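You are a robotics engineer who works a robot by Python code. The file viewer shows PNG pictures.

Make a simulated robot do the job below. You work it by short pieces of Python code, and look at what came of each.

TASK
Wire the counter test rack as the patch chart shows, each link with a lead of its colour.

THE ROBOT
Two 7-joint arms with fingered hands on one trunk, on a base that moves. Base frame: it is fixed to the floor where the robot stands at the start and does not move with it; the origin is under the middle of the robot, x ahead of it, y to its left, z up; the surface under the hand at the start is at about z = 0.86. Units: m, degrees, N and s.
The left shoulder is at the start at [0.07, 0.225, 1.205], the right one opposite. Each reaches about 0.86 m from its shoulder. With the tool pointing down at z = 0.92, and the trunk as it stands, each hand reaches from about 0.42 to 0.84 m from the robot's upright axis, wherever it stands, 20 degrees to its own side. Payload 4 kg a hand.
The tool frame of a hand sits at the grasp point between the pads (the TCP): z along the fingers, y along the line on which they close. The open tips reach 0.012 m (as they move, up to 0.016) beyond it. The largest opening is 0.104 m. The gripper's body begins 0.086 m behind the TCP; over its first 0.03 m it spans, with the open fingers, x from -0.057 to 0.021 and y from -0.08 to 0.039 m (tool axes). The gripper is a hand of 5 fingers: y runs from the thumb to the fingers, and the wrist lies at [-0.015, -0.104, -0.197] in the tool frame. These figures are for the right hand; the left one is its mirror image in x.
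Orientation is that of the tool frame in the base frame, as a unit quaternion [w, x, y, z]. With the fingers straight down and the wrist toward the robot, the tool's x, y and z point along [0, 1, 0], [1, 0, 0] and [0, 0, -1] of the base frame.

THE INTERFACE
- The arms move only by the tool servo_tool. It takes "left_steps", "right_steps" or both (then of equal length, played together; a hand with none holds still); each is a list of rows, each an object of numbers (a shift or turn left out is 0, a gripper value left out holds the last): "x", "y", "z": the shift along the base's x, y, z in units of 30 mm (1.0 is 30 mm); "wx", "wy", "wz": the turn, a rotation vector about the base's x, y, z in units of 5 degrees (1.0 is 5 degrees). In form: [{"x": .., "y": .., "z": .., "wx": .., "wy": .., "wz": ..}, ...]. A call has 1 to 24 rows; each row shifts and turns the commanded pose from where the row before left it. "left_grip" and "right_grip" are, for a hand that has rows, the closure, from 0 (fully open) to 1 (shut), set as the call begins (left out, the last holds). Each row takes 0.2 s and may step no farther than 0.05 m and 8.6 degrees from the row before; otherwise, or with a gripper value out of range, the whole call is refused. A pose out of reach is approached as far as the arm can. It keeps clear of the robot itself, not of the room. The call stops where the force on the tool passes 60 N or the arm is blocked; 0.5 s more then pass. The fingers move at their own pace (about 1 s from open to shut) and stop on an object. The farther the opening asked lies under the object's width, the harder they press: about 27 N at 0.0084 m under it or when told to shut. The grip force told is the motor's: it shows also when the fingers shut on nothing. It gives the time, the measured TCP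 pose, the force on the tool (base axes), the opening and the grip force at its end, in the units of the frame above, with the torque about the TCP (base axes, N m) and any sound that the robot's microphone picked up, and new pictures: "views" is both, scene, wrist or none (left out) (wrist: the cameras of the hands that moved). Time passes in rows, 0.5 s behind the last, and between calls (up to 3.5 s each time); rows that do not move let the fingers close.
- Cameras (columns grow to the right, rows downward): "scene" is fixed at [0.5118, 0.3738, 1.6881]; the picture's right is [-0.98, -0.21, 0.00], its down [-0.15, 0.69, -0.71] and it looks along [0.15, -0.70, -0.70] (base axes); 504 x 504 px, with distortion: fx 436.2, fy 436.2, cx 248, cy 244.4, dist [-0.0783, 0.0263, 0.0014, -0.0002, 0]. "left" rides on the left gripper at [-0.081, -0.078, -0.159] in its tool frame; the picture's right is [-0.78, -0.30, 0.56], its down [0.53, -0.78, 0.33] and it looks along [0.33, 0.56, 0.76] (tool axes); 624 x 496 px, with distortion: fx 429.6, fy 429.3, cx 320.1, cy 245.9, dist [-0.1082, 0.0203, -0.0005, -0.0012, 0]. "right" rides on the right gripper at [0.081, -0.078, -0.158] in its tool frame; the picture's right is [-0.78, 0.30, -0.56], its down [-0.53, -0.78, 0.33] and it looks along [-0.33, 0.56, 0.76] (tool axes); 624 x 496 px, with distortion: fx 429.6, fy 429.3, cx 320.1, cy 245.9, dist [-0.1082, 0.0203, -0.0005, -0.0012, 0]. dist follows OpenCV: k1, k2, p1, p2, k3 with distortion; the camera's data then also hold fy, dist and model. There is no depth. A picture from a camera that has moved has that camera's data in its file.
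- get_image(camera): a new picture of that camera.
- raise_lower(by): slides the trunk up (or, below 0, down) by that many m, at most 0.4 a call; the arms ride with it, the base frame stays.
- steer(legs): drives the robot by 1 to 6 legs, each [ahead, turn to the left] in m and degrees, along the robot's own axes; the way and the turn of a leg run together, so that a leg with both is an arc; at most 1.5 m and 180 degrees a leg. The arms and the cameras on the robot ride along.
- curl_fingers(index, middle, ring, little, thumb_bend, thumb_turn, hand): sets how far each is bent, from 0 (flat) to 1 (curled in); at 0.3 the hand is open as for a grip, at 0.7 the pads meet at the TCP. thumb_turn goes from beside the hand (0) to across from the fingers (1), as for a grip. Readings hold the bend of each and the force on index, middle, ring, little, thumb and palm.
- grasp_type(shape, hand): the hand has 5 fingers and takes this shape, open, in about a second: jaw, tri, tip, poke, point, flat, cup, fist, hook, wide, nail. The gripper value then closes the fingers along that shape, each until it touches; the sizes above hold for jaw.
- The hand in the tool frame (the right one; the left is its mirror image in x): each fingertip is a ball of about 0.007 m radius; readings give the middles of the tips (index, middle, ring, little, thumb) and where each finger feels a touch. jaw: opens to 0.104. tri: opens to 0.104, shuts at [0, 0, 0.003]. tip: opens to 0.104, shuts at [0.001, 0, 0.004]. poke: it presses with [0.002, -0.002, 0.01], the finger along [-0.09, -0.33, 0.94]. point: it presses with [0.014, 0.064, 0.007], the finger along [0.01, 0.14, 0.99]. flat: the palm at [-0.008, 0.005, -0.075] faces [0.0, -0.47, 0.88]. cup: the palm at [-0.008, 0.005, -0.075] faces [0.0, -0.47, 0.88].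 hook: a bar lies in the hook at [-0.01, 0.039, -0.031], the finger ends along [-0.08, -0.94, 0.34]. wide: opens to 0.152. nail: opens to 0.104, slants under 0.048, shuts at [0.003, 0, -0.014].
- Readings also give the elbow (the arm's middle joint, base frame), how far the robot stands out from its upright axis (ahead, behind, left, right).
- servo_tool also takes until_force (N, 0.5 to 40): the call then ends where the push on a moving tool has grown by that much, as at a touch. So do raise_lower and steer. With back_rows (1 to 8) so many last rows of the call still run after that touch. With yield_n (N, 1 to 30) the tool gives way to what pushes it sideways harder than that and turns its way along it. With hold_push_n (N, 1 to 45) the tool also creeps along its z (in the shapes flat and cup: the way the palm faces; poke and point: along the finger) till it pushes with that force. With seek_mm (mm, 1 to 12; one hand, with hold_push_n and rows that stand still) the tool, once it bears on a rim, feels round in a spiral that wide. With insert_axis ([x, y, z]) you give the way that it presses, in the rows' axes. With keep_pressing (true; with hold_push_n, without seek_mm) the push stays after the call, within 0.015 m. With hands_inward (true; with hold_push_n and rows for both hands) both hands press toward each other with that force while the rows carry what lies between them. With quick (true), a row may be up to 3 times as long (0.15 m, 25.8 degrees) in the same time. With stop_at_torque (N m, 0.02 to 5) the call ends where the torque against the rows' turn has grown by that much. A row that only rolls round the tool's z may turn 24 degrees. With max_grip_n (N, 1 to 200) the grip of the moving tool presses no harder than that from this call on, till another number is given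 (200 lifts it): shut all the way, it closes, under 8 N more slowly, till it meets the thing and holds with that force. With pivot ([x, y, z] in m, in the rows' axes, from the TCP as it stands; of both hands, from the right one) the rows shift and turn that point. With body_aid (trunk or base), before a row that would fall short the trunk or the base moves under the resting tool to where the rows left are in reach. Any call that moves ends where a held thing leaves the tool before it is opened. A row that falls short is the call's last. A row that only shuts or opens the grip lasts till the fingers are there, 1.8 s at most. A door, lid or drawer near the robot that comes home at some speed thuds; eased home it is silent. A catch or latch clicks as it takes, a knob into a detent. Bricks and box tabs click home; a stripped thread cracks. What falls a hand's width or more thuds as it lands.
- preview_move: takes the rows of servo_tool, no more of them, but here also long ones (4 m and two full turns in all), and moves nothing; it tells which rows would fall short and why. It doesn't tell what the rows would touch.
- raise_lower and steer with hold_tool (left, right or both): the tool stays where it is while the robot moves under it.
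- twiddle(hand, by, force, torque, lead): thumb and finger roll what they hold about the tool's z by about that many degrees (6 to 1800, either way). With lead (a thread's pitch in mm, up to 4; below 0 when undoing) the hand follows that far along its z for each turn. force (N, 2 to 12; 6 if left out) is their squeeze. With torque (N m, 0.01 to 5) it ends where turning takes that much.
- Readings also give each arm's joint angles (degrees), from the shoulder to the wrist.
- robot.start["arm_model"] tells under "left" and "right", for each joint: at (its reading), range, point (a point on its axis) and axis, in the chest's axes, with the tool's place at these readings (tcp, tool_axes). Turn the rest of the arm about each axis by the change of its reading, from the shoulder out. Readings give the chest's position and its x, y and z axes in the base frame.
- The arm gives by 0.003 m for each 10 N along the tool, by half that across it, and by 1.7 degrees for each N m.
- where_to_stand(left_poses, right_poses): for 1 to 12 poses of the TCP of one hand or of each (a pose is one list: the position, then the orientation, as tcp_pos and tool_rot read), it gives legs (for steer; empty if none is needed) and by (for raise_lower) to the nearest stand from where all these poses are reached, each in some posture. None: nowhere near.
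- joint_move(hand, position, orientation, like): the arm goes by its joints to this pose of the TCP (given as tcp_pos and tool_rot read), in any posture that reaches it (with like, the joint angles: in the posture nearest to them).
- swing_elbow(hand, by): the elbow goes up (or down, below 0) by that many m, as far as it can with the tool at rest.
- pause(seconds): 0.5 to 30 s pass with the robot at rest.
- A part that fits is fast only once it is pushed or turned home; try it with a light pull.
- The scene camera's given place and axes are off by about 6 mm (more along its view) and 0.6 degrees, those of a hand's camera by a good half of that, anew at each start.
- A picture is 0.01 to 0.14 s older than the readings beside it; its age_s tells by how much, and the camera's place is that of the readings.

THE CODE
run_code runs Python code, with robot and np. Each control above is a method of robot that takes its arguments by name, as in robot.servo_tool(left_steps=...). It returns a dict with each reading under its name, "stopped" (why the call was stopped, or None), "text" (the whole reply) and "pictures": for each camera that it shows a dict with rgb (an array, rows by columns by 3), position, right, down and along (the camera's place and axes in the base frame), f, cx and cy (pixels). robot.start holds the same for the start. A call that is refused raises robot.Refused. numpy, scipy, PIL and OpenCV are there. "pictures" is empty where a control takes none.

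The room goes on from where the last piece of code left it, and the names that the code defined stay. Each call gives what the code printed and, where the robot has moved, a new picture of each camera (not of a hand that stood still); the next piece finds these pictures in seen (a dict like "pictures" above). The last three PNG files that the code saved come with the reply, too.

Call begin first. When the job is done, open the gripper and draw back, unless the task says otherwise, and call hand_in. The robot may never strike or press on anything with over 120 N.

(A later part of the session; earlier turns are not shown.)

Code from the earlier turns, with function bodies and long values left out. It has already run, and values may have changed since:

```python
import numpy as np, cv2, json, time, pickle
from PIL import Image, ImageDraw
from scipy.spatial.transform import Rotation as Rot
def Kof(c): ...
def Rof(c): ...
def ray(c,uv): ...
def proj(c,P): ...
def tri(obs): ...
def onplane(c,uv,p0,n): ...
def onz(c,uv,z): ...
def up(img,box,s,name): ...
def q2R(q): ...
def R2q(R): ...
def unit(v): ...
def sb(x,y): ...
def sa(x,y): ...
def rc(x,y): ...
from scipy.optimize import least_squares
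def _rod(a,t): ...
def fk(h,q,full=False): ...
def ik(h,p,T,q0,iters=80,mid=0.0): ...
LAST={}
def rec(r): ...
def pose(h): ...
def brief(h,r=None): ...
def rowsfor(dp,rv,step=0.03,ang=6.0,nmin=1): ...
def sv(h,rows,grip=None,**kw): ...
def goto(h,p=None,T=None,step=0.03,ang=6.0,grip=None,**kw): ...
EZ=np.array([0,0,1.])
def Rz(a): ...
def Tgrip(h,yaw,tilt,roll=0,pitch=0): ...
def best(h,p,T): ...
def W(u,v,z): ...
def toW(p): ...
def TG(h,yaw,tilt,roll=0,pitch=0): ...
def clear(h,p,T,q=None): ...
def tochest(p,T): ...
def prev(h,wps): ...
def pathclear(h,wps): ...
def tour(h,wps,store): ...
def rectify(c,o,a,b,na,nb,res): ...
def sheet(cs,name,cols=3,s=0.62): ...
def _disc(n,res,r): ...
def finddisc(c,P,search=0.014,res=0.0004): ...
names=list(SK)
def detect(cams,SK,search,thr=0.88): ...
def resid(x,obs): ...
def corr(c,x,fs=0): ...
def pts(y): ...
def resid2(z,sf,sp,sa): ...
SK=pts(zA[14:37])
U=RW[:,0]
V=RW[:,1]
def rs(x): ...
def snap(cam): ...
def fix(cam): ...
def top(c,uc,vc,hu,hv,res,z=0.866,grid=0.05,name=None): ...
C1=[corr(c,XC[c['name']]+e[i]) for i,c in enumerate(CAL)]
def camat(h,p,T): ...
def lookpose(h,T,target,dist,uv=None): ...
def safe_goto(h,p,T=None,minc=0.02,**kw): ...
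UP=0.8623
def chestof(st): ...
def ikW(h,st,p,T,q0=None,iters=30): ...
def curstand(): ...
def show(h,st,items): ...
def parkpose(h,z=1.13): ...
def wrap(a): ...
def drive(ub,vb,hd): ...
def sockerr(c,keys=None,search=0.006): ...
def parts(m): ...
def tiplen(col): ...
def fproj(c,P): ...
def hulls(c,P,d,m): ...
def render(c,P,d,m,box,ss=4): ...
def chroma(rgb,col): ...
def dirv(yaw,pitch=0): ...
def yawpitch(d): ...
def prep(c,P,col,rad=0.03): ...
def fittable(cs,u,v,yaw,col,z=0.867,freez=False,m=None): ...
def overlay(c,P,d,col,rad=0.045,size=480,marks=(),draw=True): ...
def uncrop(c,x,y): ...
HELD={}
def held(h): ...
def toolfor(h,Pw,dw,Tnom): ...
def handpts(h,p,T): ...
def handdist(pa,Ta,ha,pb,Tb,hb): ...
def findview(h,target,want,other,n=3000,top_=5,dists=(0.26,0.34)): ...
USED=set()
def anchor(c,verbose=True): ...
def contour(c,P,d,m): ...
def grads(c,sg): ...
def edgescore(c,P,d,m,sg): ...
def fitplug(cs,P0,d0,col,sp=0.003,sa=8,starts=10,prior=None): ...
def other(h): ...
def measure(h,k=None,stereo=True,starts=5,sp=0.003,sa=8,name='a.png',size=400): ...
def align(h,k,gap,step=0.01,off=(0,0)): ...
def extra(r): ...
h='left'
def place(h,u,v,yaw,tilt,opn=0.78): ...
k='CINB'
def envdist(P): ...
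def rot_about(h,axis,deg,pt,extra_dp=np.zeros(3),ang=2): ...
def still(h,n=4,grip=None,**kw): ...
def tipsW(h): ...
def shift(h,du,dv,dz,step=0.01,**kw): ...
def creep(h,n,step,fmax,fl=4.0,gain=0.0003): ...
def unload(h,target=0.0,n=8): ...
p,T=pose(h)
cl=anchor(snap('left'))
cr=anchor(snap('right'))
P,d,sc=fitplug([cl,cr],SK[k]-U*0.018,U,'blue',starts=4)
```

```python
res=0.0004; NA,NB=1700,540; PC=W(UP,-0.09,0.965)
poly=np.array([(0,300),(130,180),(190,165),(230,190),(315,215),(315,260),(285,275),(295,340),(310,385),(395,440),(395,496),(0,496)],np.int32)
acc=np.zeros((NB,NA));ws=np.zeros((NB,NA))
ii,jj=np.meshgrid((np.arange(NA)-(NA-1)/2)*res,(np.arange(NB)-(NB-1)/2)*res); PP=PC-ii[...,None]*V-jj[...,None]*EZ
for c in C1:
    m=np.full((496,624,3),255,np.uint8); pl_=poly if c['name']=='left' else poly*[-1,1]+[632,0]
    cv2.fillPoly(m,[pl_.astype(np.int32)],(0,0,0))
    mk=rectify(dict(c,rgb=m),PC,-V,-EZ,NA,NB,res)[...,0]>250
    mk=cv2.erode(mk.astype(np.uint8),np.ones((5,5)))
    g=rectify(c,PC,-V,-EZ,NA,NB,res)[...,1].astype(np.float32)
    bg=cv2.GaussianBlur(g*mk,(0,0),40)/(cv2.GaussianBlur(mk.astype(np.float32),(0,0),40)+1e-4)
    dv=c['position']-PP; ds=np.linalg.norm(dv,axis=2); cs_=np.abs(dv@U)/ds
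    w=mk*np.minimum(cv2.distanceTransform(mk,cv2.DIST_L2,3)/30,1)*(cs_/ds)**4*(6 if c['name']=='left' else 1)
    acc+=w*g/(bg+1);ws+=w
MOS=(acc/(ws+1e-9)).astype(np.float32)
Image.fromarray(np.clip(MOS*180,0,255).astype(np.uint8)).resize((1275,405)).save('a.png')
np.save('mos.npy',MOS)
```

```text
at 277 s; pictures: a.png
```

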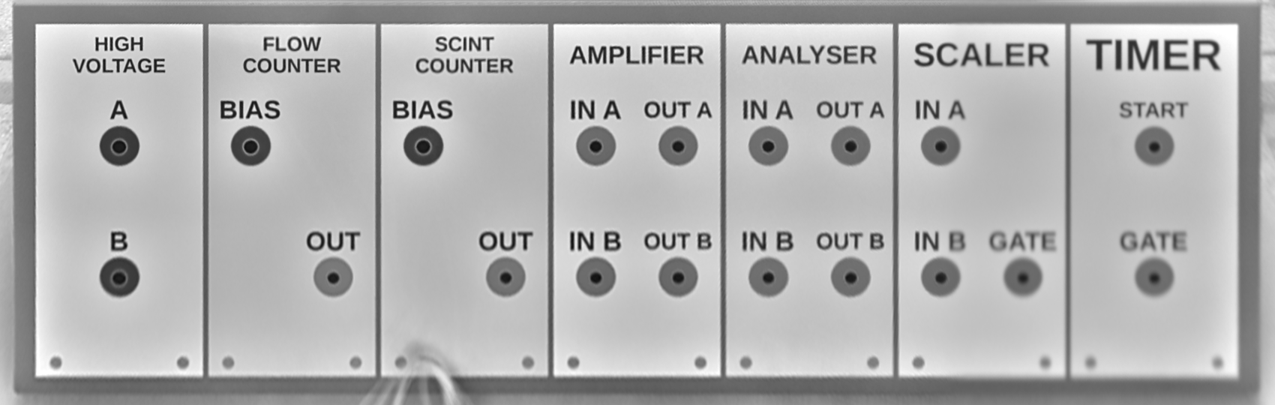

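```python
lib16=r'''
MOS=np.load('mos.npy'); MRES=0.0004; MC=(-0.09,0.965)
PATCH=[]
for k_ in names:
    _,v_,z_=toW(SK[k_]); PATCH.append((v_,z_,0.013,0.013,k_)); PATCH.append((v_,z_+0.0195,0.019,0.0075,None))
for i_ in range(7):
    v_=0.1862-i_*0.092
    for s_ in (-1,1): PATCH.append((v_+s_*0.019,1.044,0.02,0.012,None)); PATCH.append((v_+s_*0.034,0.880,0.007,0.0065,None))
def panelobs(c,search=0.005,thr=0.85):
    ob=[];H,Wd=c['rgb'].shape[:2];c.pop('_R',None)
    for v,z,hv,hz,k in PATCH:
        if k in USED: continue
        i=int(round((MC[0]-v)/MRES+849.5));j=int(round((MC[1]-z)/MRES+269.5));P=W(UP,MC[0]-(i-849.5)*MRES,MC[1]-(j-269.5)*MRES)
        if (P-c['position'])@c['along']<0.05 or unit(P-c['position'])@c['along']<0.6: continue
        uv=fproj(c,np.array([P,P-V*MRES,P-EZ*MRES]))
        if not(8<uv[0,0]<Wd-8 and 8<uv[0,1]<H-8): continue
        J=(uv[1:]-uv[0]).T;Ji=np.linalg.inv(J);C=Ji@Ji.T*(1.1 if c['name']=='right' else 0.5)**2+np.eye(2)*0.3
        if np.sqrt(np.linalg.eigvalsh(Ji@Ji.T)[1])>9: continue
        a=int(hv/MRES);b=int(hz/MRES);s=int(search/MRES)
        y,x=np.mgrid[-15:16,-15:16];X=np.stack([x,y],-1);ker=np.exp(-0.5*np.einsum('...i,ij,...j',X,np.linalg.inv(C),X));ker/=ker.sum()
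        t=cv2.filter2D(MOS[j-b-15:j+b+16,i-a-15:i+a+16],-1,ker.astype(np.float32))[15:-15,15:-15]
        im=rectify(c,P,-V,-EZ,2*(a+s)+1,2*(b+s)+1,MRES);g=im[...,1].astype(np.float32)
        sc=cv2.matchTemplate(g,np.ascontiguousarray(t),cv2.TM_CCOEFF_NORMED);jj,ii=np.unravel_index(sc.argmax(),sc.shape)
        if sc[jj,ii]<(thr if hv>0.01 and k is None else 0.95) or not(0<ii<2*s and 0<jj<2*s) or (im[jj:jj+2*b+1,ii:ii+2*a+1].sum(2)==0).any(): continue
        di=(sc[jj,ii-1]-sc[jj,ii+1])/(2*(sc[jj,ii-1]-2*sc[jj,ii]+sc[jj,ii+1]));dj=(sc[jj-1,ii]-sc[jj+1,ii])/(2*(sc[jj-1,ii]-2*sc[jj,ii]+sc[jj+1,ii]))
        ob.append((P,fproj(c,np.array([P-V*(ii+di-s)*MRES-EZ*(jj+dj-s)*MRES]))[0]))
    return ob
def anchor(c,verbose=True):
    graz=abs(toW(c['position'])[0]-UP)<0.045
    ob=panelobs(c,0.009 if graz else 0.005)
    if len(ob)<2:
        if verbose: print(c['name'],'no anchors')
        d=dict(c); d['shift']=np.zeros(3); d['n']=0; return d
    A=np.array([o[0] for o in ob]);B=np.array([o[1] for o in ob])
    def f(x):
        cc=corr(c,x);cc.pop('_R',None); return np.r_[((fproj(cc,A)-B)/0.2).ravel(),x[:3]/0.0012,x[3:]/0.001]
    r=least_squares(f,np.zeros(6),x_scale=0.001,loss='soft_l1');r=least_squares(f,r.x,x_scale=0.001,loss='cauchy');d=corr(c,r.x);d.pop('_R',None)
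    Rd=Rof(d)@Rof(c).T
    d['shift']=d['position']+Rd@(c['tcp']-c['position'])-c['tcp'] if 'tcp' in c else d['position']-c['position']
    d['n']=len(ob)
    if verbose: print(c['name'],'anch',len(ob),'med %.2f'%(np.median(np.abs(r.fun[:-6]))*0.2),'shift',np.round(toW(d['shift'])*1000,1))
    return d
NAILC={'left':np.array([-0.0025,-0.001,-0.0145]),'right':np.array([0.0025,-0.001,-0.0145])}
TIPC=np.array([0,-0.001,0.0035])
SHAPE={'left':'nail','right':'tip'}
def shape(h,s,g=None):
    if LAST[h+'_shape']!=s: rec(robot.grasp_type(shape=s,hand=h))
    if g is not None: sv(h,[{}],g)
def look(h,u,v,yaw,col,tilt=25,yawh=None,back=0.035,upp=0.05,side=0.0,z=0.867,move=True,name='a.png'):
    """hover behind the plug and fit it"""
    yawh=yaw if yawh is None else yawh
    T=TG(h,yawh,tilt);pc=NAILC[h] if LAST[h+'_shape']=='nail' else TIPC
    if move:
        safe_goto(h,W(u,v,z+upp)-dirv(yawh)*back+dirv(yawh+90)*side-T@pc,T,minc=0.012); sv(h,[{}])
    c=snap(h);P,d=fittable([c],u,v,yaw,col,z=z);P,d=fittable([c],*toW(P)[:2],yawpitch(d)[0],col,z=z)
    print('plug',toW(P),np.round(yawpitch(d),1))
    im=overlay(c,P,d,col,0.06,400)
    if name: Image.fromarray(im).save(name)
    return P,d,c,im
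def pick(h,P,d,col,tilt=25,yawh=None,opn=0.77,along=0.0,side=0.0,lift=0.03,minc=0.012,grip=200,zmax=0.8735):
    yaw=yawpitch(d)[0] if yawh is None else yawh
    T=TG(h,yaw,tilt,1.5);nail=LAST[h+'_shape']=='nail';pc=NAILC[h] if nail else TIPC
    pg=P+d*along+dirv(yaw+90)*side-T@pc
    sv(h,[{}],opn)
    p0=pose(h)[0]
    if clear(h,pg,T)[1:].min()<minc: raise RuntimeError('clearance %s'%clear(h,pg,T))
    t=prev(h,[(pg+EZ*0.035,T),(pg,T)])
    if not t.startswith('every'): raise RuntimeError(t)
    goto(h,pg+EZ*0.035,T,step=0.02); sv(h,[{}])
    r=goto(h,pg+EZ*0.009,T,step=0.005,until_force=2.5)
    if not r['stopped']: r=sv(h,rowsfor(-EZ*0.016,np.zeros(3),0.002),until_force=2.0)
    tw=tipsW(h);print('touch: tips z',tw[:,2],'ff',r[h+'_finger forces'],r.get(h+'_touch'))
    c=snap(h);im=overlay(c,P,d,col,0.06,400)
    if tw[:,2].mean()>zmax or not r['stopped']:
        print('NOT ON THE TABLE'); Image.fromarray(im).save('a.png'); return False
    r=sv(h,[{}]*5,1.0,max_grip_n=grip)
    r=sv(h,rowsfor(EZ*0.01,np.zeros(3),0.003)+rowsfor(EZ*(lift-0.01),np.zeros(3),0.008)+[{}]); brief(h); print(r[h+'_fingertips'][0],r[h+'_fingertips'][4],r.get(h+'_touch'))
    HELD[h]=dict(P=pc-TG(h,0,tilt).T@U*along+[0,0,0.001],d=TG(h,0,tilt).T@U,col=col)
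    sheet([im]+measure(h,stereo=False,sa=10,name=None,starts=4),'a.png',2,1)
    return not r['stopped']
def creep(h,n,step,fmax,fl=4.0,gain=0.0003,fsnap=13.0):
    p0=pose(h)[0];F=np.zeros(3);snapd=HELD[h].get('snap',False);log=[]
    for i in range(n):
        lat=np.clip(np.sign(F[1:])*np.maximum(np.abs(F[1:])-0.4,0)*gain,-0.0006,0.0006)
        r=sv(h,rowsfor(W(step,*lat),np.zeros(3))+[{}]*3); F=toW(r.get(h+'_mean force',r[h+'_force'])); ff=r[h+'_finger forces']
        hd=[l for l in r['text'].split('\n') if l.startswith('heard')]
        log.append('%.1f:[%.1f %.1f %.1f|%d]%s'%((i+1)*step*1000,*F,ff[0],' '.join(hd)))
        if any('snap' in l for l in hd): snapd=True;HELD[h]['snap']=True
        if r['stopped']: log.append(r['stopped'])
        if r['stopped'] or -F[0]>fmax or np.hypot(F[1],F[2])>fl or (snapd and -F[0]>fsnap): break
    print(' '.join(log),'travel',np.round(toW(pose(h)[0]-p0)*1000,1))
    return snapd
def unload(h,target=0.0,n=8):
    F=toW(LAST.get(h+'_mean force',LAST[h+'_force']))
    for i in range(n):
        e=F-[target,0,0]
        if abs(e[0])<0.9 and np.hypot(e[1],e[2])<1.3: break
        dp=np.clip(e*[0.0005,0.0003,0.0003],-0.005,0.005)
        r=sv(h,rowsfor(W(*dp),np.zeros(3),0.003)+[{}]*4); F=toW(r.get(h+'_mean force',r[h+'_force'])); extra(r)
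        if r['stopped']: break
    print('force now',np.round(F,1))
    return F
def release(h,k,opn=0.8,back=(-0.07,0,0.045),stereo=True):
    col=HELD[h]['col']
    unload(h,0); unload(h,2.5,3); unload(h,0)
    sv(h,[{}],opn); HELD.pop(h); USED.add(k)
    p,T=pose(h); r=goto(h,p-T[:,2]*0.025+W(-0.01,0,0),step=0.006); goto(h,p+W(*back),step=0.015); sv(h,[{}])
    return seated(k,col,[h,other(h)] if stereo else [h])
def seated(k,col,hs):
    cs=[anchor(snap(x)) for x in hs]
    P,d,sc=fitplug(cs,SK[k]-U*0.018,U,col,starts=3); print(k,'body centre - socket',np.round(toW(P-SK[k])*1000,1),np.round(yawpitch(d),1),sc)
    sheet([overlay(c,P,d,col,0.03,300,draw=False) for c in cs],'a.png',len(cs),1)
'''
open('lib16.py','w').write(lib16); exec(lib16)
t0=time.time(); a=anchor(snap('left')); b=anchor(snap('right')); print(time.time()-t0)
safe_goto('right',pose('right')[0]+W(-0.04,-0.14,0.12))
goto(h,pose(h)[0]+W(-0.01,0,0.03))
safe_goto(h,W(0.73,-0.26,0.96),TG(h,-60,25,5))
P,d,c,im=look(h,0.743,-0.323,-107,'blue')
```

```text
left anch 12 med 0.05 shift [-0.4 -1.1 -0.5]
right anch 8 med 0.09 shift [-0.4  1.   0.9]
2.609369993209839
plug [ 0.7423 -0.3244  0.867 ] [-117.3    0. ]
at 285 s; pictures: scene, right, left, a.png
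```

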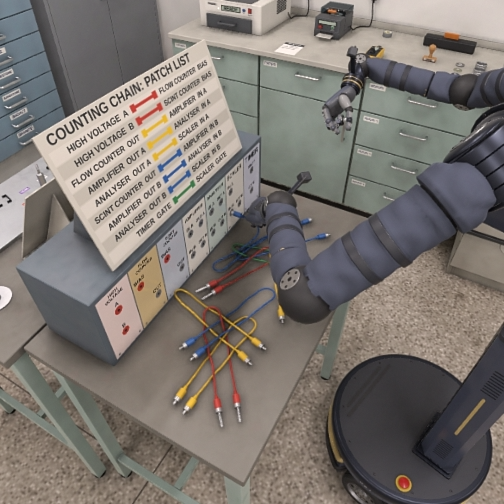

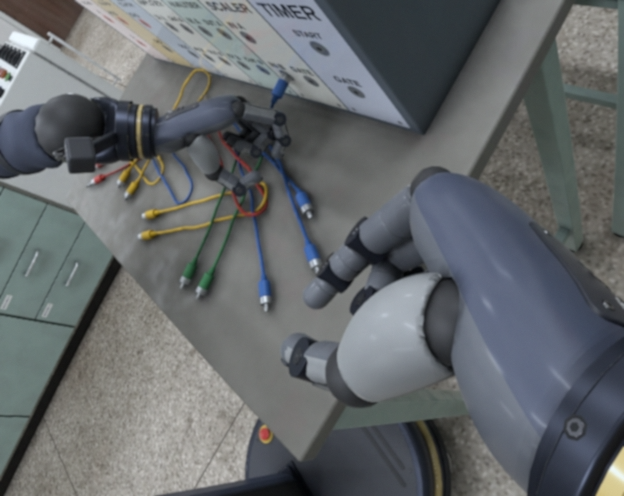

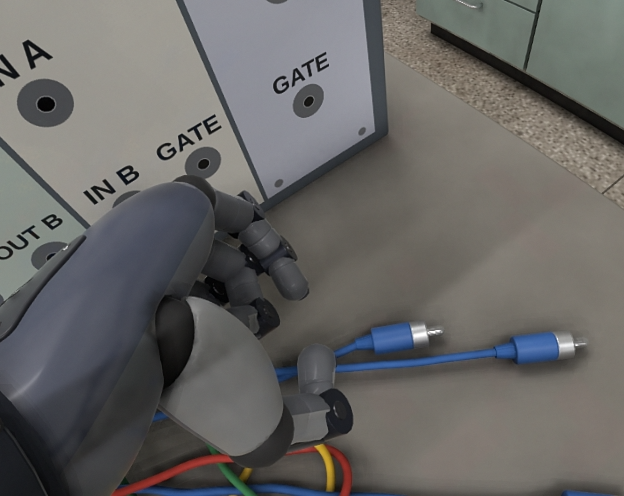

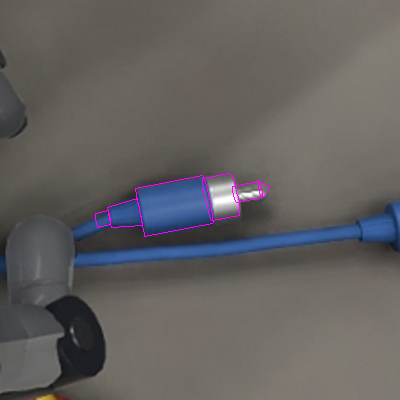

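```python
ok=pick('left',P,d,'blue',opn=0.76,along=0.001,side=-0.001); print(ok)
```

```text
touch: tips z [0.8685 0.871 ] ff [0.0, 0.1, 0.0, 0.0, 0.0, 0.0] None
left t 293.4 p [0.6079, -0.5352, 0.8865] F [0.4, 0.6, 0.5] gap 0.0056 gf 26.7 ff [24.4, 0.0, 0.0, 0.0, 23.7, 0.0] q [36.1, 37.5, -64.9, 88.7, 44.9, -35.6, 45.1]  
[-0.0042, 0.01, -0.0129] [-0.0033, -0.0135, -0.0148] [[-0.0035, 0.0038, -0.0102], None, None, None, [-0.0051, -0.0078, -0.0108]]
left no anchors
fit [185, 184, 184, 134] moved [ 1.7 -0.7 -7.5] yaw/pitch [-117.3    0.7] loc [ 1.7  1.  -7.2]
True
at 294 s; pictures: scene, left, a.png
```

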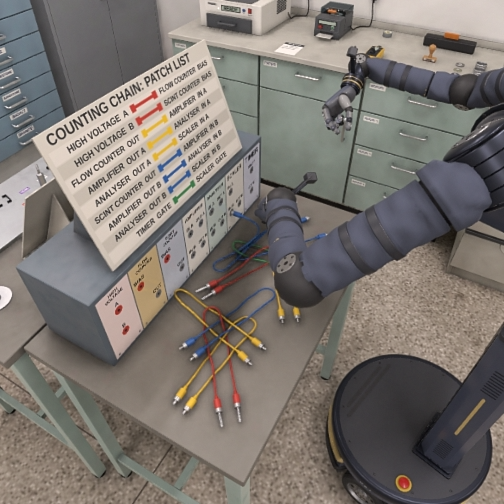

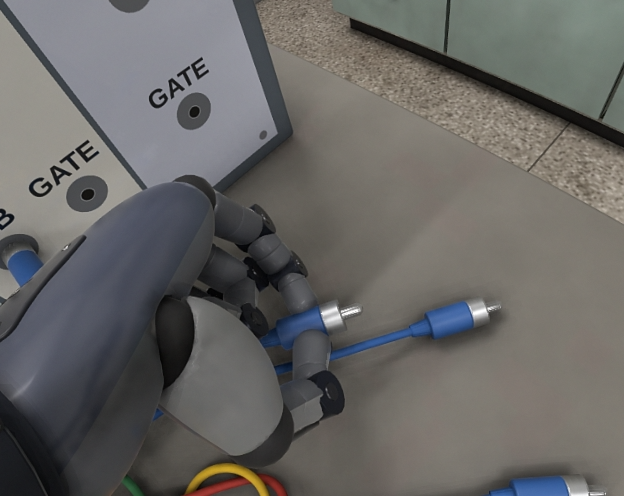

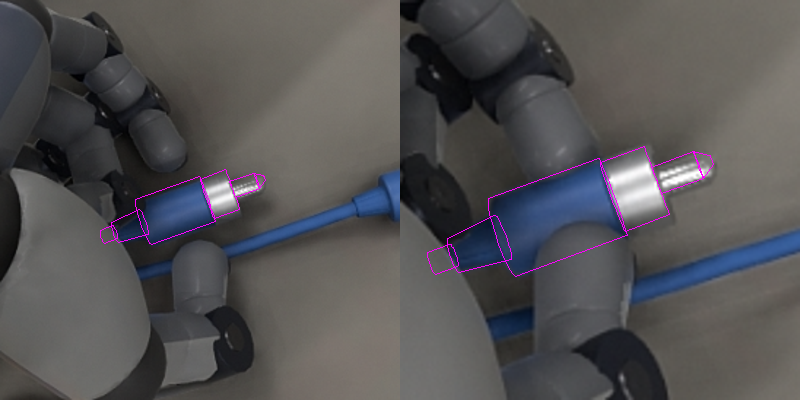

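```python
lib17=r'''
def gripinfo(h):
    t=np.array(LAST[h+'_fingertips'])[[0,4]];tc=LAST.get(h+'_touch')
    if tc is None or tc[0] is None or tc[4] is None: print('no two-sided touch',tc); return None
    n=np.cross(HELD[h]['d'],[0,1,0]);n=n*np.sign(n[2])
    e=(np.array([tc[0],tc[4]])-t)@n*1000
    print('contacts below tip centres mm',np.round(e,1),'gap',LAST[h+'_finger_gap'],'N',LAST[h+'_finger forces'][0]); return e
def regrip(h,dW=(0,0,0),dyaw=0,opn=0.82,lift=0.03):
    p,T=pose(h)
    if np.any(dW) or dyaw: goto(h,p+W(*dW),Rz(dyaw)@T,step=0.008,ang=4)
    z=held(h)[0][2]
    if z>0.879: shift(h,0,0,0.877-z,0.006)
    r=sv(h,rowsfor(-EZ*0.02,np.zeros(3),0.002),until_force=1.5)
    sv(h,[{}],opn); shift(h,0,0,0.001)
    r=sv(h,rowsfor(-EZ*0.012,np.zeros(3),0.002),until_force=2.0); print('tips z',tipsW(h)[:,2],r[h+'_finger forces'])
    r=sv(h,[{}]*5,1.0)
    r=sv(h,rowsfor(EZ*0.01,np.zeros(3),0.003)+rowsfor(EZ*(lift-0.01),np.zeros(3),0.008)+[{}]); brief(h)
    HELD[h]['P']=(NAILC[h] if LAST[h+'_shape']=='nail' else TIPC)+[0,0,0.001]
    gripinfo(h); measure(h,stereo=False,sa=10,starts=4)
'''
open('lib17.py','w').write(lib17); exec(lib17)
gripinfo('left')
regrip('left',(0.028,-0.012,0),8)
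```

```text
contacts below tip centres mm [2.8 2.9] gap 0.0056 N 24.4
tips z [0.868  0.8699] [1.2, 0.1, 0.1, 0.0, 0.0, 0.0]
left t 305.3 p [0.6291, -0.555, 0.8849] F [0.3, 0.2, -1.0] gap 0.0076 gf 12.3 ff [11.1, 0.0, 0.0, 0.0, 10.7, 0.0] q [34.9, 32.7, -60.3, 84.9, 37.2, -39.5, 53.0]  
contacts below tip centres mm [-0.3  1.9] gap 0.0076 N 11.1
left no anchors
fit [190, 190, 171, 139] moved [ 1.   3.1 -6.1] yaw/pitch [-107.5    1.6] loc [ 3.  -0.8 -9.4]
at 305 s; pictures: scene, left, a.png
```

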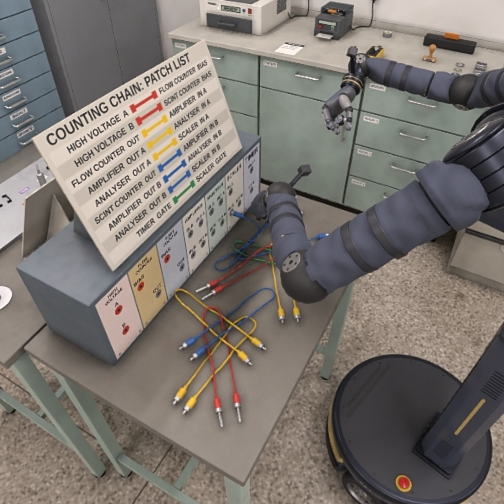

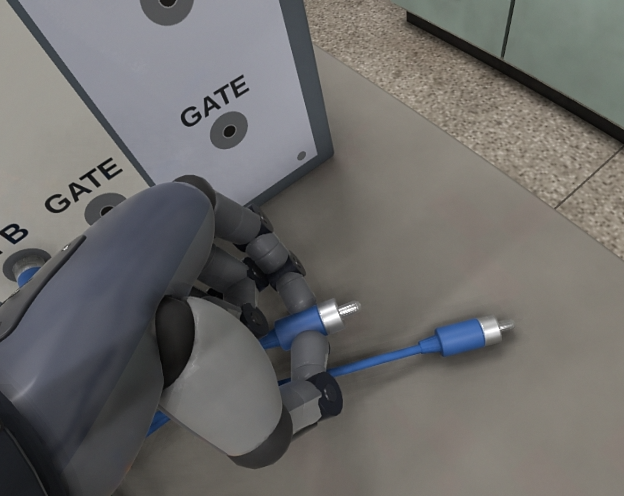

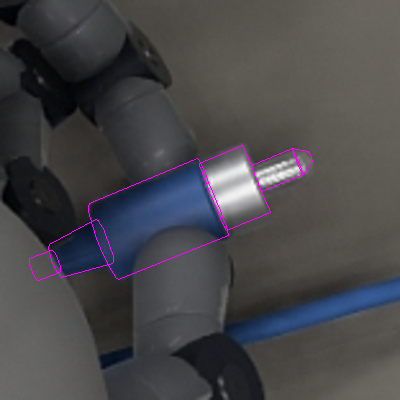

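```python
lib18=r'''
def measure(h,k=None,stereo=True,starts=4,sp=0.003,sa=8,name='a.png',size=400):
    cs=[anchor(snap(h),stereo)]
    if stereo: cs.append(anchor(snap(other(h))))
    if cs[0]['n']==0 and 'shift' in HELD[h] and stereo:
        cs[0]['shift']=HELD[h]['shift'];cs[0]['position']=cs[0]['position']+HELD[h]['shift']
    P0,d0=held(h);sh=cs[0]['shift'];P0=P0+sh;col=HELD[h]['col'];p,T=pose(h)
    pc=p+sh+T@((NAILC[h] if LAST[h+'_shape']=='nail' else TIPC)+[0,0,0.001]);n=unit(np.cross(d0,T[:,1]))
    pr=None if stereo else (lambda P,d:6*((P-pc)@n/0.001)**2)
    P,d,sc=fitplug(cs,P0,d0,col,sp=sp,sa=sa,starts=starts,prior=pr)
    HELD[h].update(P=T.T@(P-sh-p),d=T.T@d,shift=sh,Pw=P,dw=d)
    s='fit %s moved %s yaw/pitch %s loc %s'%(sc[:2],np.round(toW(P-P0)*1000,1),np.round(yawpitch(d),1),np.round(HELD[h]['P']*1000,1))
    if k: s+=' TIP-socket %s'%np.round(toW(P+d*tiplen(col)-SK[k])*1000,1)
    print(s)
    ims=[overlay(c,P,d,col,0.035 if col!='red' else 0.045,size,marks=[SK[k]] if k else []) for c in cs]
    if name: sheet(ims,name,len(ims),1)
    HELD[h]['cs']=cs
    return ims
def carry(h,u,v,z,yaw,tilt=25,roll=0,pitch=0,step=0.015,ang=5,minc=0.012,**kw):
    pp,Tp=toolfor(h,W(u,v,z),dirv(yaw,pitch),TG(h,yaw,tilt,roll,pitch))
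    r=safe_goto(h,pp,Tp,step=step,ang=ang,minc=minc,**kw)
    if r['stopped']: raise RuntimeError(r['stopped'])
    return r
def front(h,k,gap=0.018,tilt=25,roll=28,dz=0.0,**kw):
    _,v,z=toW(SK[k]); r=carry(h,UP-gap-tiplen(HELD[h]['col']),v,z+dz,0,tilt,roll,**kw)
    p,T=pose(h); print('clear when home',clear(h,p+U*(gap+tiplen(HELD[h]['col'])-0.018),T),'q',LAST[h+'_joint angles'],'F',toW(LAST[h+'_force']),'gap',LAST[h+'_finger_gap'])
VIEWA={'right':((119,65,22),0.335,(273,110)),'left':((-119,65,22),0.335,(357,110))}
def viewpose(h,k,gap=0.025):
    a,ds,uv=VIEWA[h];T=TG(h,*a); return lookpose(h,T,SK[k]-U*gap,ds,uv),T
'''
open('lib18.py','w').write(lib18); exec(lib18)
h='left';k='NOUTB'
HELD[h]['P']=NAILC[h]+[0.001,0,0.001]; _=measure(h,stereo=False,name=None)
carry(h,0.74,-0.30,0.955,-70,25,5)
carry(h,0.76,-0.215,0.955,0,25,28)
carry(h,0.79,-0.2037,0.93,0,25,28)
front(h,k)
pv,Tv=viewpose('right',k); print(toW(pv),handdist(pv,Tv,'right',*pose(h),'left'))
safe_goto('right',pv+W(-0.03,-0.06,0.06),Tv); safe_goto('right',pv,Tv); sv('right',[{}])
_=measure(h,k)
```

```text
fit [173, 162] moved [-1.6  2.8 -0.2] yaw/pitch [-107.6    1.6] loc [  0.6  -3.4 -14.1]
clear when home [0.0525 0.0178 0.0144] q [21.5, 14.9, -21.8, 88.5, 1.8, -93.0, 134.6] F [0.4473 0.2449 0.1   ] gap 0.007
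[ 0.7367 -0.3573  0.9665] 0.11533752104854887
left anch 10 med 0.05 shift [ 0.3 -1.2 -0.3]
right anch 12 med 0.10 shift [-0.9  0.8  0.8]
fit [321, 321] moved [-0.3  1.9 -2. ] yaw/pitch [-1.3  4.3] loc [  1.2  -0.8 -13.4] TIP-socket [-18.9   0.7  -0.5]
at 318 s; pictures: scene, right, left, a.png
```

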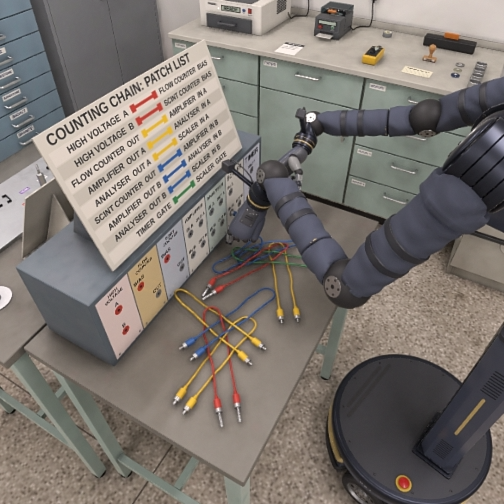

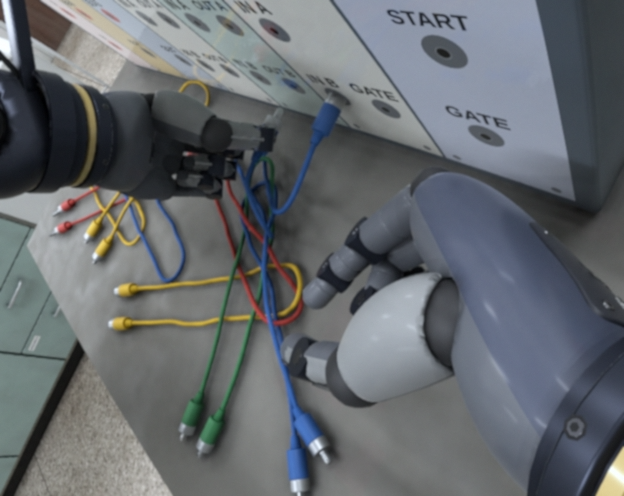

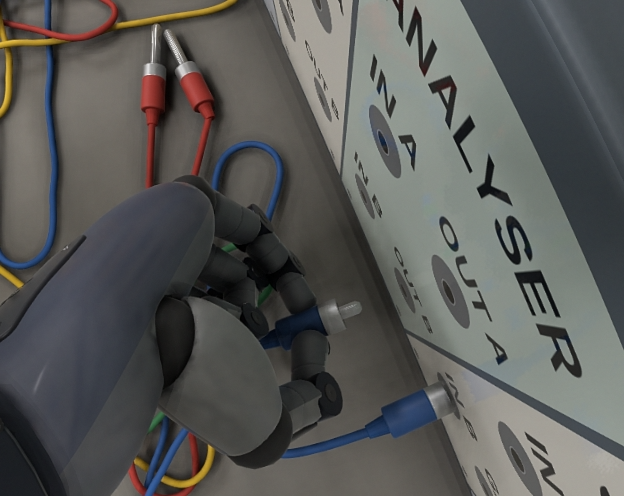

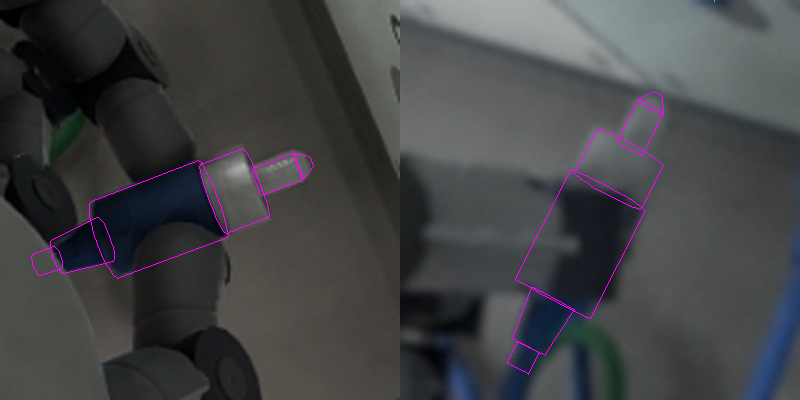

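```python
lib19=r'''
def align(h,k,gap,step=0.006,off=(0,0),pitch=1.5):
    H=HELD[h];P,d=H['Pw'],H['dw'];p,T=pose(h);p=p+H['shift'];D=dirv(0,pitch)
    ax=np.cross(d,D);s=np.linalg.norm(ax);rv=ax/max(s,1e-9)*np.arctan2(s,d@D)
    Pt=SK[k]-U*gap-D*tiplen(H['col'])+V*off[0]+EZ*off[1]
    Rr=Rot.from_rotvec(rv);dp=Pt+Rr.apply(p-P)-p
    c=clear(h,p+dp+U*(gap+tiplen(H['col'])-0.018),Rr.as_matrix()@T);print('clear when home',c)
    if c.min()<0.002: raise RuntimeError('no room')
    return sv(h,rowsfor(dp,rv,step,2)+[{}])
'''
open('lib19.py','w').write(lib19); exec(lib19)
align(h,k,0.010,pitch=2.5); ims=measure(h,k,name=None)
align(h,k,0.002,pitch=2.5)
s=creep(h,8,0.001,5.0)
cl=snap('left'); cr=snap('right'); P,d=held(h)
sheet(ims+[overlay(cl,P,d,'blue',0.035,400,draw=False),overlay(cr,P,d,'blue',0.035,400,draw=False)],'a.png',4,0.75)
```

```text
clear when home [0.0549 0.0163 0.0084]
left no anchors
right anch 10 med 0.07 shift [-0.9  0.8  0.9]
fit [316, 316] moved [-0.7  0.2  1.7] yaw/pitch [0.2 2. ] loc [  1.3  -1.5 -15.2] TIP-socket [-10.3  -1.9   1.3]
clear when home [0.0529 0.0157 0.0078]
1.0:[0.1 -0.0 0.0|11] 2.0:[-0.2 -0.0 -0.2|11] 3.0:[-1.1 -0.2 0.5|11] 4.0:[-2.5 -1.3 0.4|21] 5.0:[-2.6 -2.6 0.4|23] 6.0:[-3.7 -2.6 -0.0|24] 7.0:[-3.8 -1.8 0.9|24] 8.0:[-4.9 -1.1 0.7|24] travel [ 4.2 -2.8  0.7]
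at 328 s; pictures: scene, left, a.png
```

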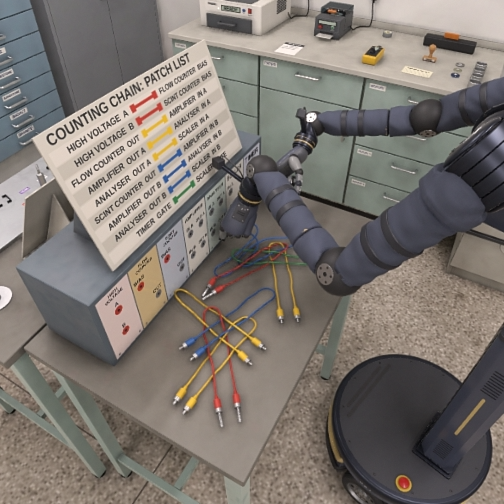

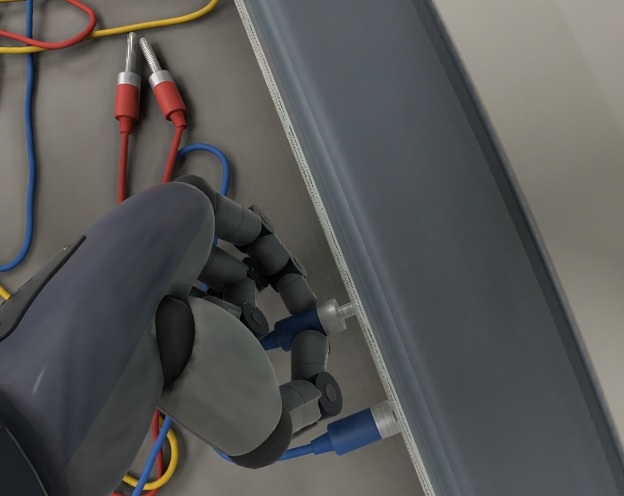

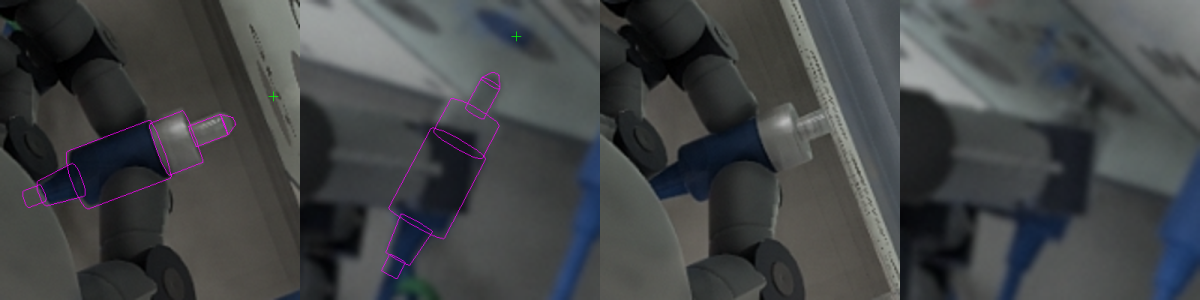

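```python
s=creep(h,16,0.001,17.0)
if s: release(h,k)
```

```text
1.0:[-6.0 -1.3 1.1|24] 2.0:[-7.8 -0.4 0.6|25] 3.0:[-8.6 -0.6 0.2|25] 4.0:[-9.7 -1.0 -0.0|25] 5.0:[-11.0 -1.5 0.9|25] 6.0:[-12.9 -0.6 -0.2|25] 7.0:[-14.5 -0.6 0.3|25] 8.0:[-16.1 -0.0 0.5|26] 9.0:[-17.4 -0.3 -0.1|26] travel [ 3.5 -0.8 -0.4]
at 336 s; pictures: scene
```

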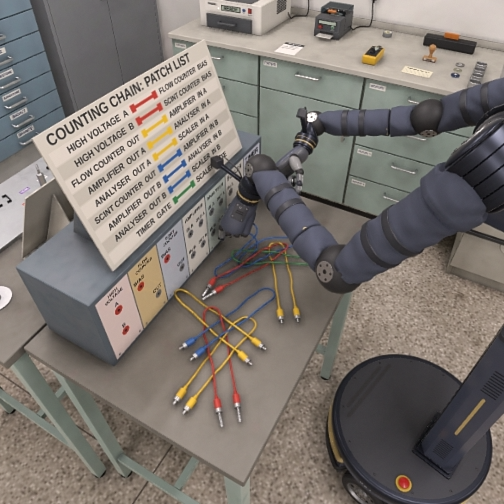

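```python
F=still(h,6); print(F,toW(LAST[h+'_torque']),LAST[h+'_finger forces'],LAST.get(h+'_touch'),LAST[h+'_fingertips'])
p,T=pose(h); print(toW(p),clear(h,p,T),toW(held(h)[0]-SK[k]),toW(held(h)[0]-p))
cl=snap('left'); cr=snap('right'); P,d=held(h)
sheet([overlay(cl,P,d,'blue',0.04,500,draw=False),overlay(cr,P,d,'blue',0.04,500,draw=False)],'a.png',2,1)
```

```text
[-17.5857  -0.0271   0.42  ] [-0.016  -0.1832  0.14  ] [26.6, 0.0, 0.0, 0.1, 27.9, 0.1] [[-0.0022, 0.0043, -0.0105], None, None, None, [-0.0026, -0.0078, -0.0119]] [[-0.0034, 0.0092, -0.0135], [0.0075, -0.0022, -0.0586], [0.0244, -0.0032, -0.0665], [0.0369, -0.005, -0.0698], [-0.0012, -0.0116, -0.0162]]
[ 0.8472 -0.2088  0.9116] [0.0535 0.0196 0.0111] [-0.022  -0.0002 -0.0009] [-0.007   0.0049  0.0127]
at 338 s; pictures: scene, a.png
```

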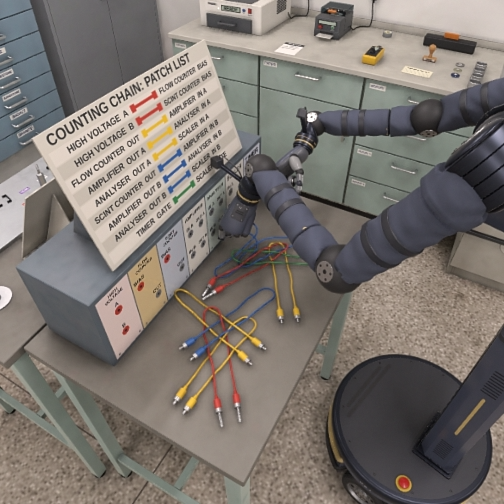

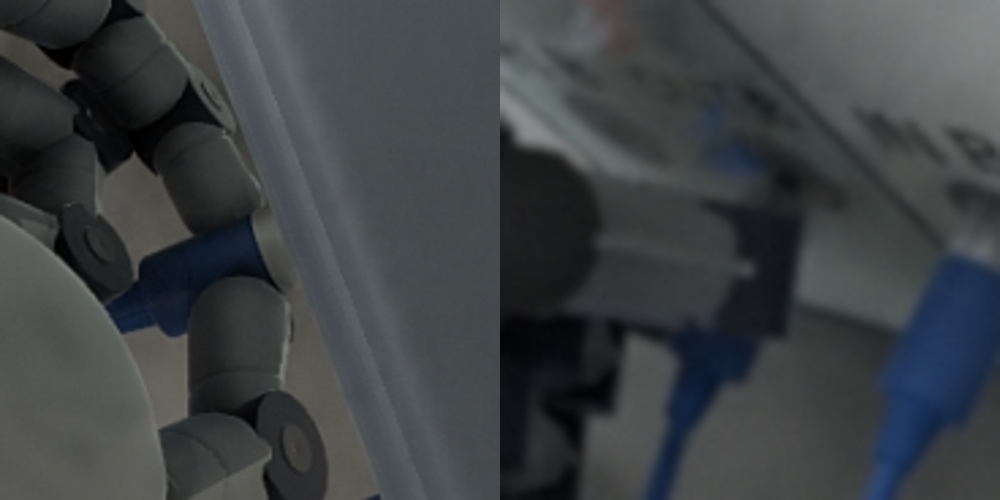

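```python
H=HELD[h]; H['P']=H['P']-H['d']*0.001
_=measure(h,k,size=500,starts=6)
```

```text
left no anchors
right anch 8 med 0.05 shift [-0.1 -1.3 -0.5]
fit [198, 198] moved [ 1.  -1.1 -0.2] yaw/pitch [3.6 3.5] loc [  1.6  -2.4 -14.5] TIP-socket [ 6.2 -0.8  0.2]
at 338 s; pictures: a.png
```

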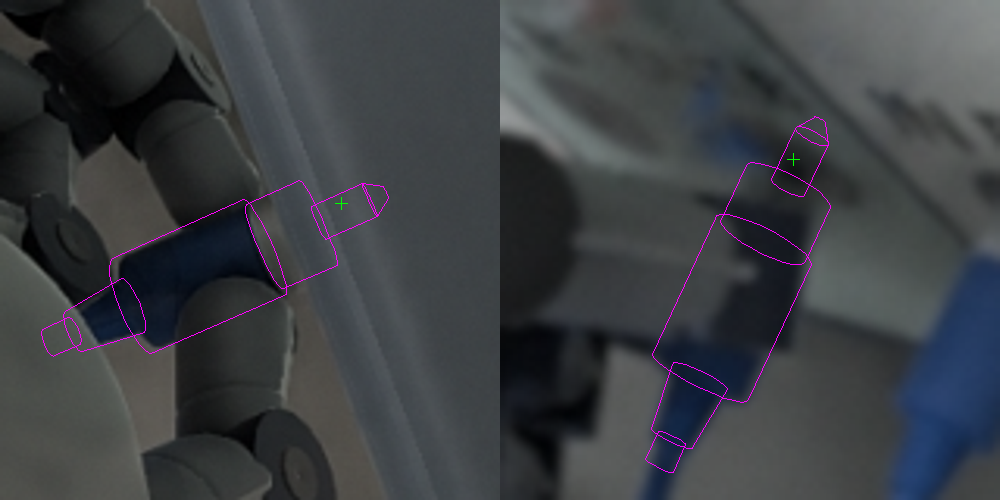

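```python
r=rot_about(h,EZ,-3,SK[k],ang=1); extra(r); print(still(h))
if 'snap' in r['text']: HELD[h]['snap']=True
r=rot_about(h,V,1.5,SK[k],ang=1); extra(r); print(still(h))
if 'snap' in r['text']: HELD[h]['snap']=True
s=creep(h,6,0.001,22.0); gripinfo(h)
```

```text
[-15.0212   0.9856  -0.06  ]
[-15.2697   0.7087   0.12  ]
1.0:[-16.3 -0.2 0.3|26] 2.0:[-18.2 -0.0 0.8|26] 3.0:[-18.6 0.1 1.6|26] 4.0:[-19.2 0.2 0.7|26] 5.0:[-17.4 0.6 0.8|26]heard: snap travel [4.1 0.2 1.6]
contacts below tip centres mm [2.7 3.4] gap 0.0062 N 26.7
at 346 s; pictures: scene, left
```

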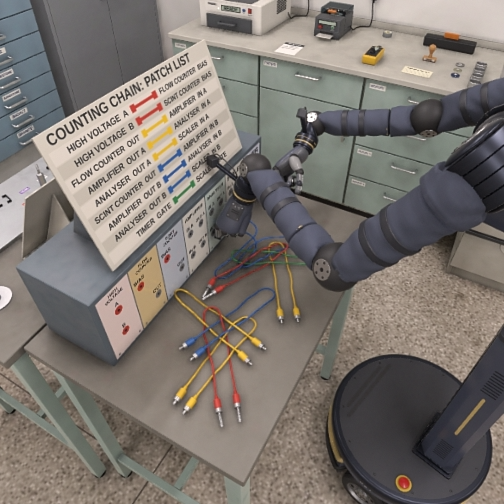

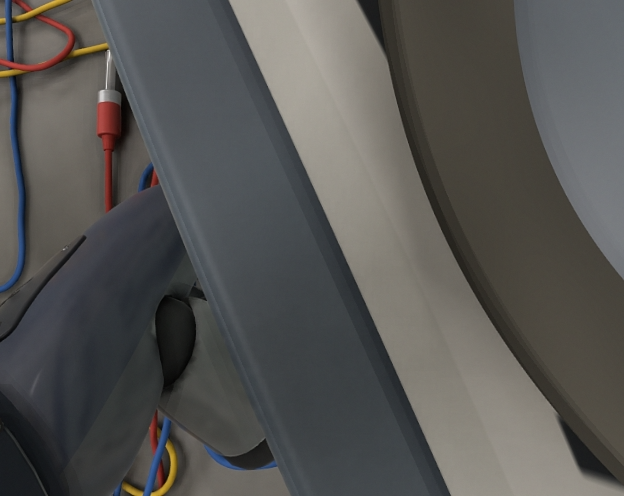

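```python
print(toW(LAST[h+'_force']),toW(LAST[h+'_torque']),clear(h,*pose(h)),toW(snap(h)['position']))
release(h,k)
```

```text
[-16.5549   0.9978   0.7   ] [-0.0089 -0.139   0.11  ] [0.0553 0.0105 0.0012] [ 0.8756 -0.1933  1.1095]
force now [0.5 1.2 0.3]
force now [ 2.5  1.1 -0.7]
force now [0.4 0.7 0.2]
left anch 14 med 0.06 shift [-0.4  1.5 -0.6]
right anch 14 med 0.09 shift [ 0.8 -0.6  0.5]
NOUTB body centre - socket [-19.    0.2  -1.5] [-3.4  4.8] [306, 305, 224]
at 357 s; pictures: scene, left, a.png
```

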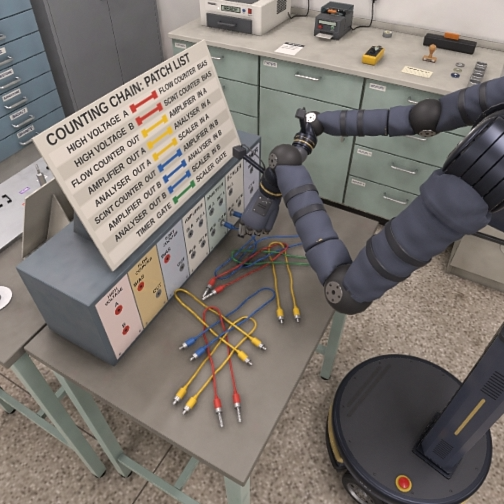

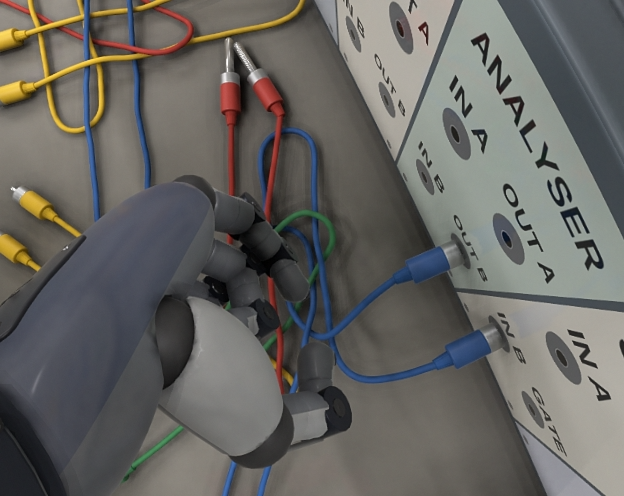

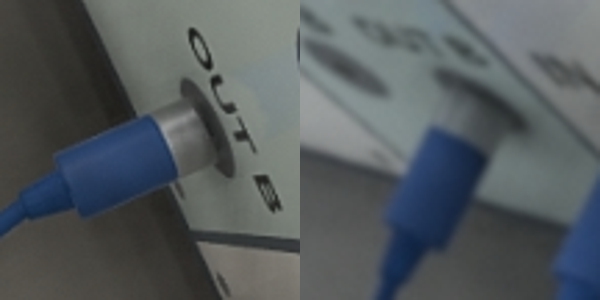

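```python
lib20=r'''
def survey(h,uc,vc,hu=0.17,hv=0.22,dist=0.40,name='a.png',res=0.00045,yaw=None,tilt=25,roll=15):
    s=1 if h=='right' else -1
    T=TG(h,s*90 if yaw is None else yaw,tilt,roll);uv=(450,250) if h=='left' else (180,250)
    p=lookpose(h,T,W(uc,vc,0.865),dist,uv)
    safe_goto(h,p,T,minc=0.02); sv(h,[{}]); c=snap(h); print('cam',toW(c['position']))
    top(c,uc,vc,hu,hv,res,z=0.866,name=name); return c
'''
open('lib20.py','w').write(lib20); exec(lib20)
safe_goto('right',pose('right')[0]+W(-0.05,-0.16,0.14))
goto(h,pose(h)[0]+W(-0.02,0,0.05))
c=survey('left',0.70,-0.2)
```

```text
cam [ 0.6167 -0.0873  1.2413]
at 364 s; pictures: scene, right, left, a.png
```

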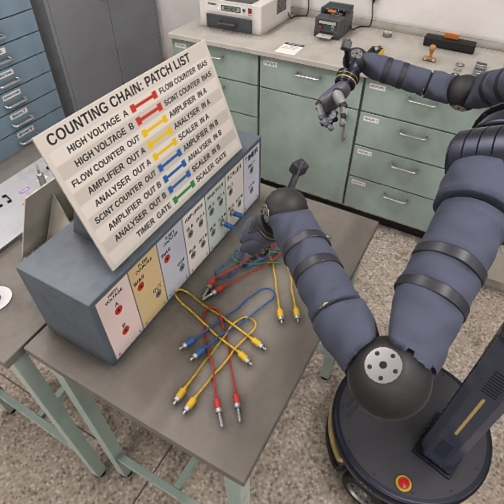

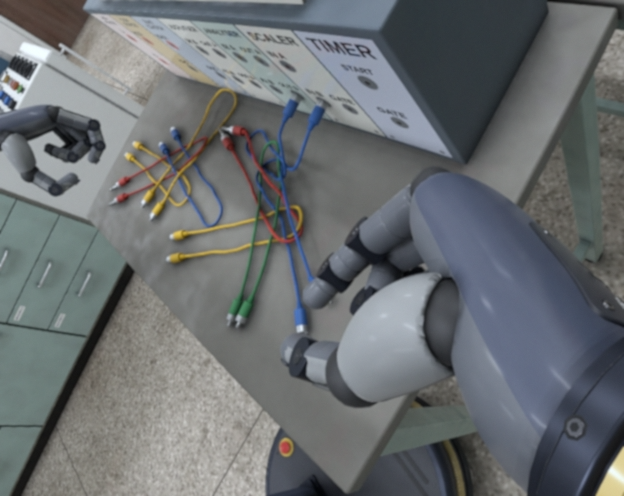

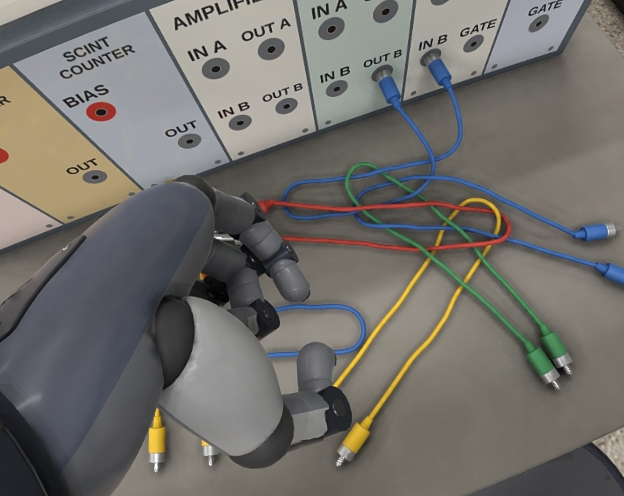

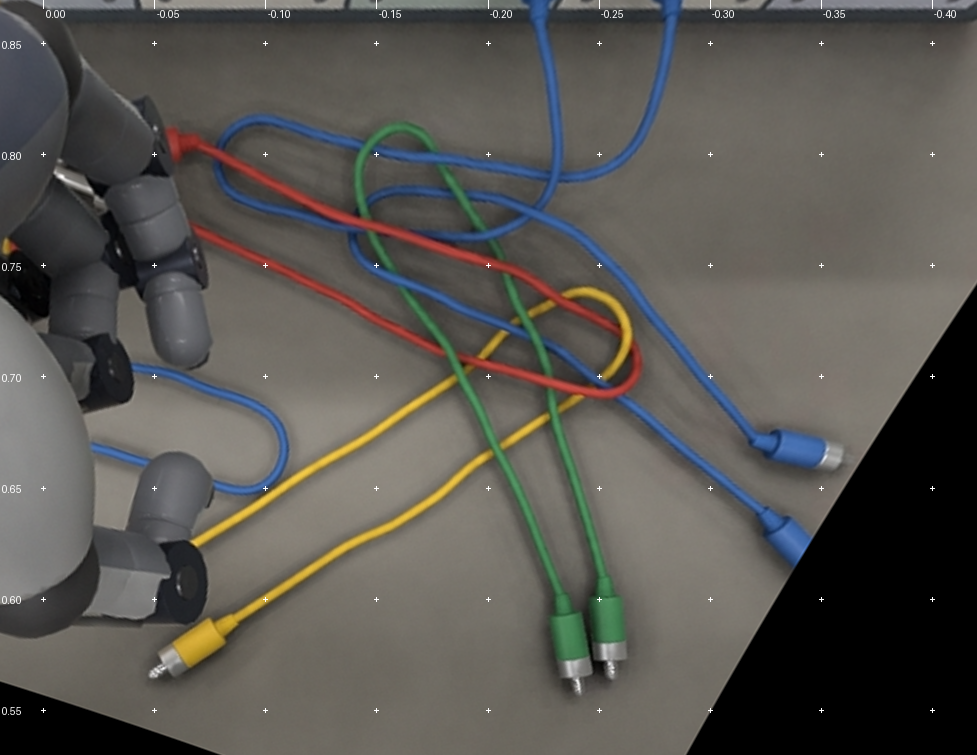

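```python
def show(h,st,items):
    s=''
    for nm,p,T in items:
        m,q=ikW(h,st,p,T); s+=' %s:%d'%(nm,m)
    print(h,st,s)
def it_pick(h,nm,u,v,yaw,tilt=29): T=TG(h,yaw,tilt); return (nm,W(u,v,0.868)-T@NAILC[h],T)
def it_ins(h,k,tilt=29,roll=28): T=TG(h,0,tilt,roll); return (k,SK[k]-U*0.02-T@NAILC[h],T)
h='right'
items=[it_pick(h,'G',0.58,-0.24,190),it_pick(h,'G2',0.58,-0.30,205),it_pick(h,'sweep',0.58,-0.24,100,0),it_ins(h,'CGATE'),it_ins(h,'TGATE'),it_pick(h,'R2',0.8,-0.05,80),it_pick(h,'pull',0.65,0.2,80)]
for st_ in [(0.2,-0.28,15,1.354),(0.2,-0.28,28,1.354),(0.19,-0.1,0,1.354),(0.19,-0.1,15,1.354),(0.17,-0.1,15,1.354)]:
    show(h,st_,items); show('left',st_,[('view',*viewpose('left','CGATE')),('view',*viewpose('left','TGATE'))])
```

```text
right (0.2, -0.28, 15, 1.354)  G:53 G2:40 sweep:33 CGATE:25 TGATE:26 R2:21 pull:-1
left (0.2, -0.28, 15, 1.354)  view:31 view:26
right (0.2, -0.28, 28, 1.354)  G:55 G2:48 sweep:26 CGATE:21 TGATE:24 R2:38 pull:-1
left (0.2, -0.28, 28, 1.354)  view:-1 view:-1
right (0.19, -0.1, 0, 1.354)  G:36 G2:24 sweep:29 CGATE:35 TGATE:39 R2:31 pull:-1
left (0.19, -0.1, 0, 1.354)  view:38 view:30
right (0.19, -0.1, 15, 1.354)  G:44 G2:31 sweep:22 CGATE:31 TGATE:33 R2:49 pull:14
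left (0.19, -0.1, 15, 1.354)  view:12 view:-1
right (0.17, -0.1, 15, 1.354)  G:41 G2:29 sweep:24 CGATE:33 TGATE:35 R2:48 pull:13
left (0.17, -0.1, 15, 1.354)  view:-1 view:-1
at 364 s; pictures: none, as the robot has not moved
```

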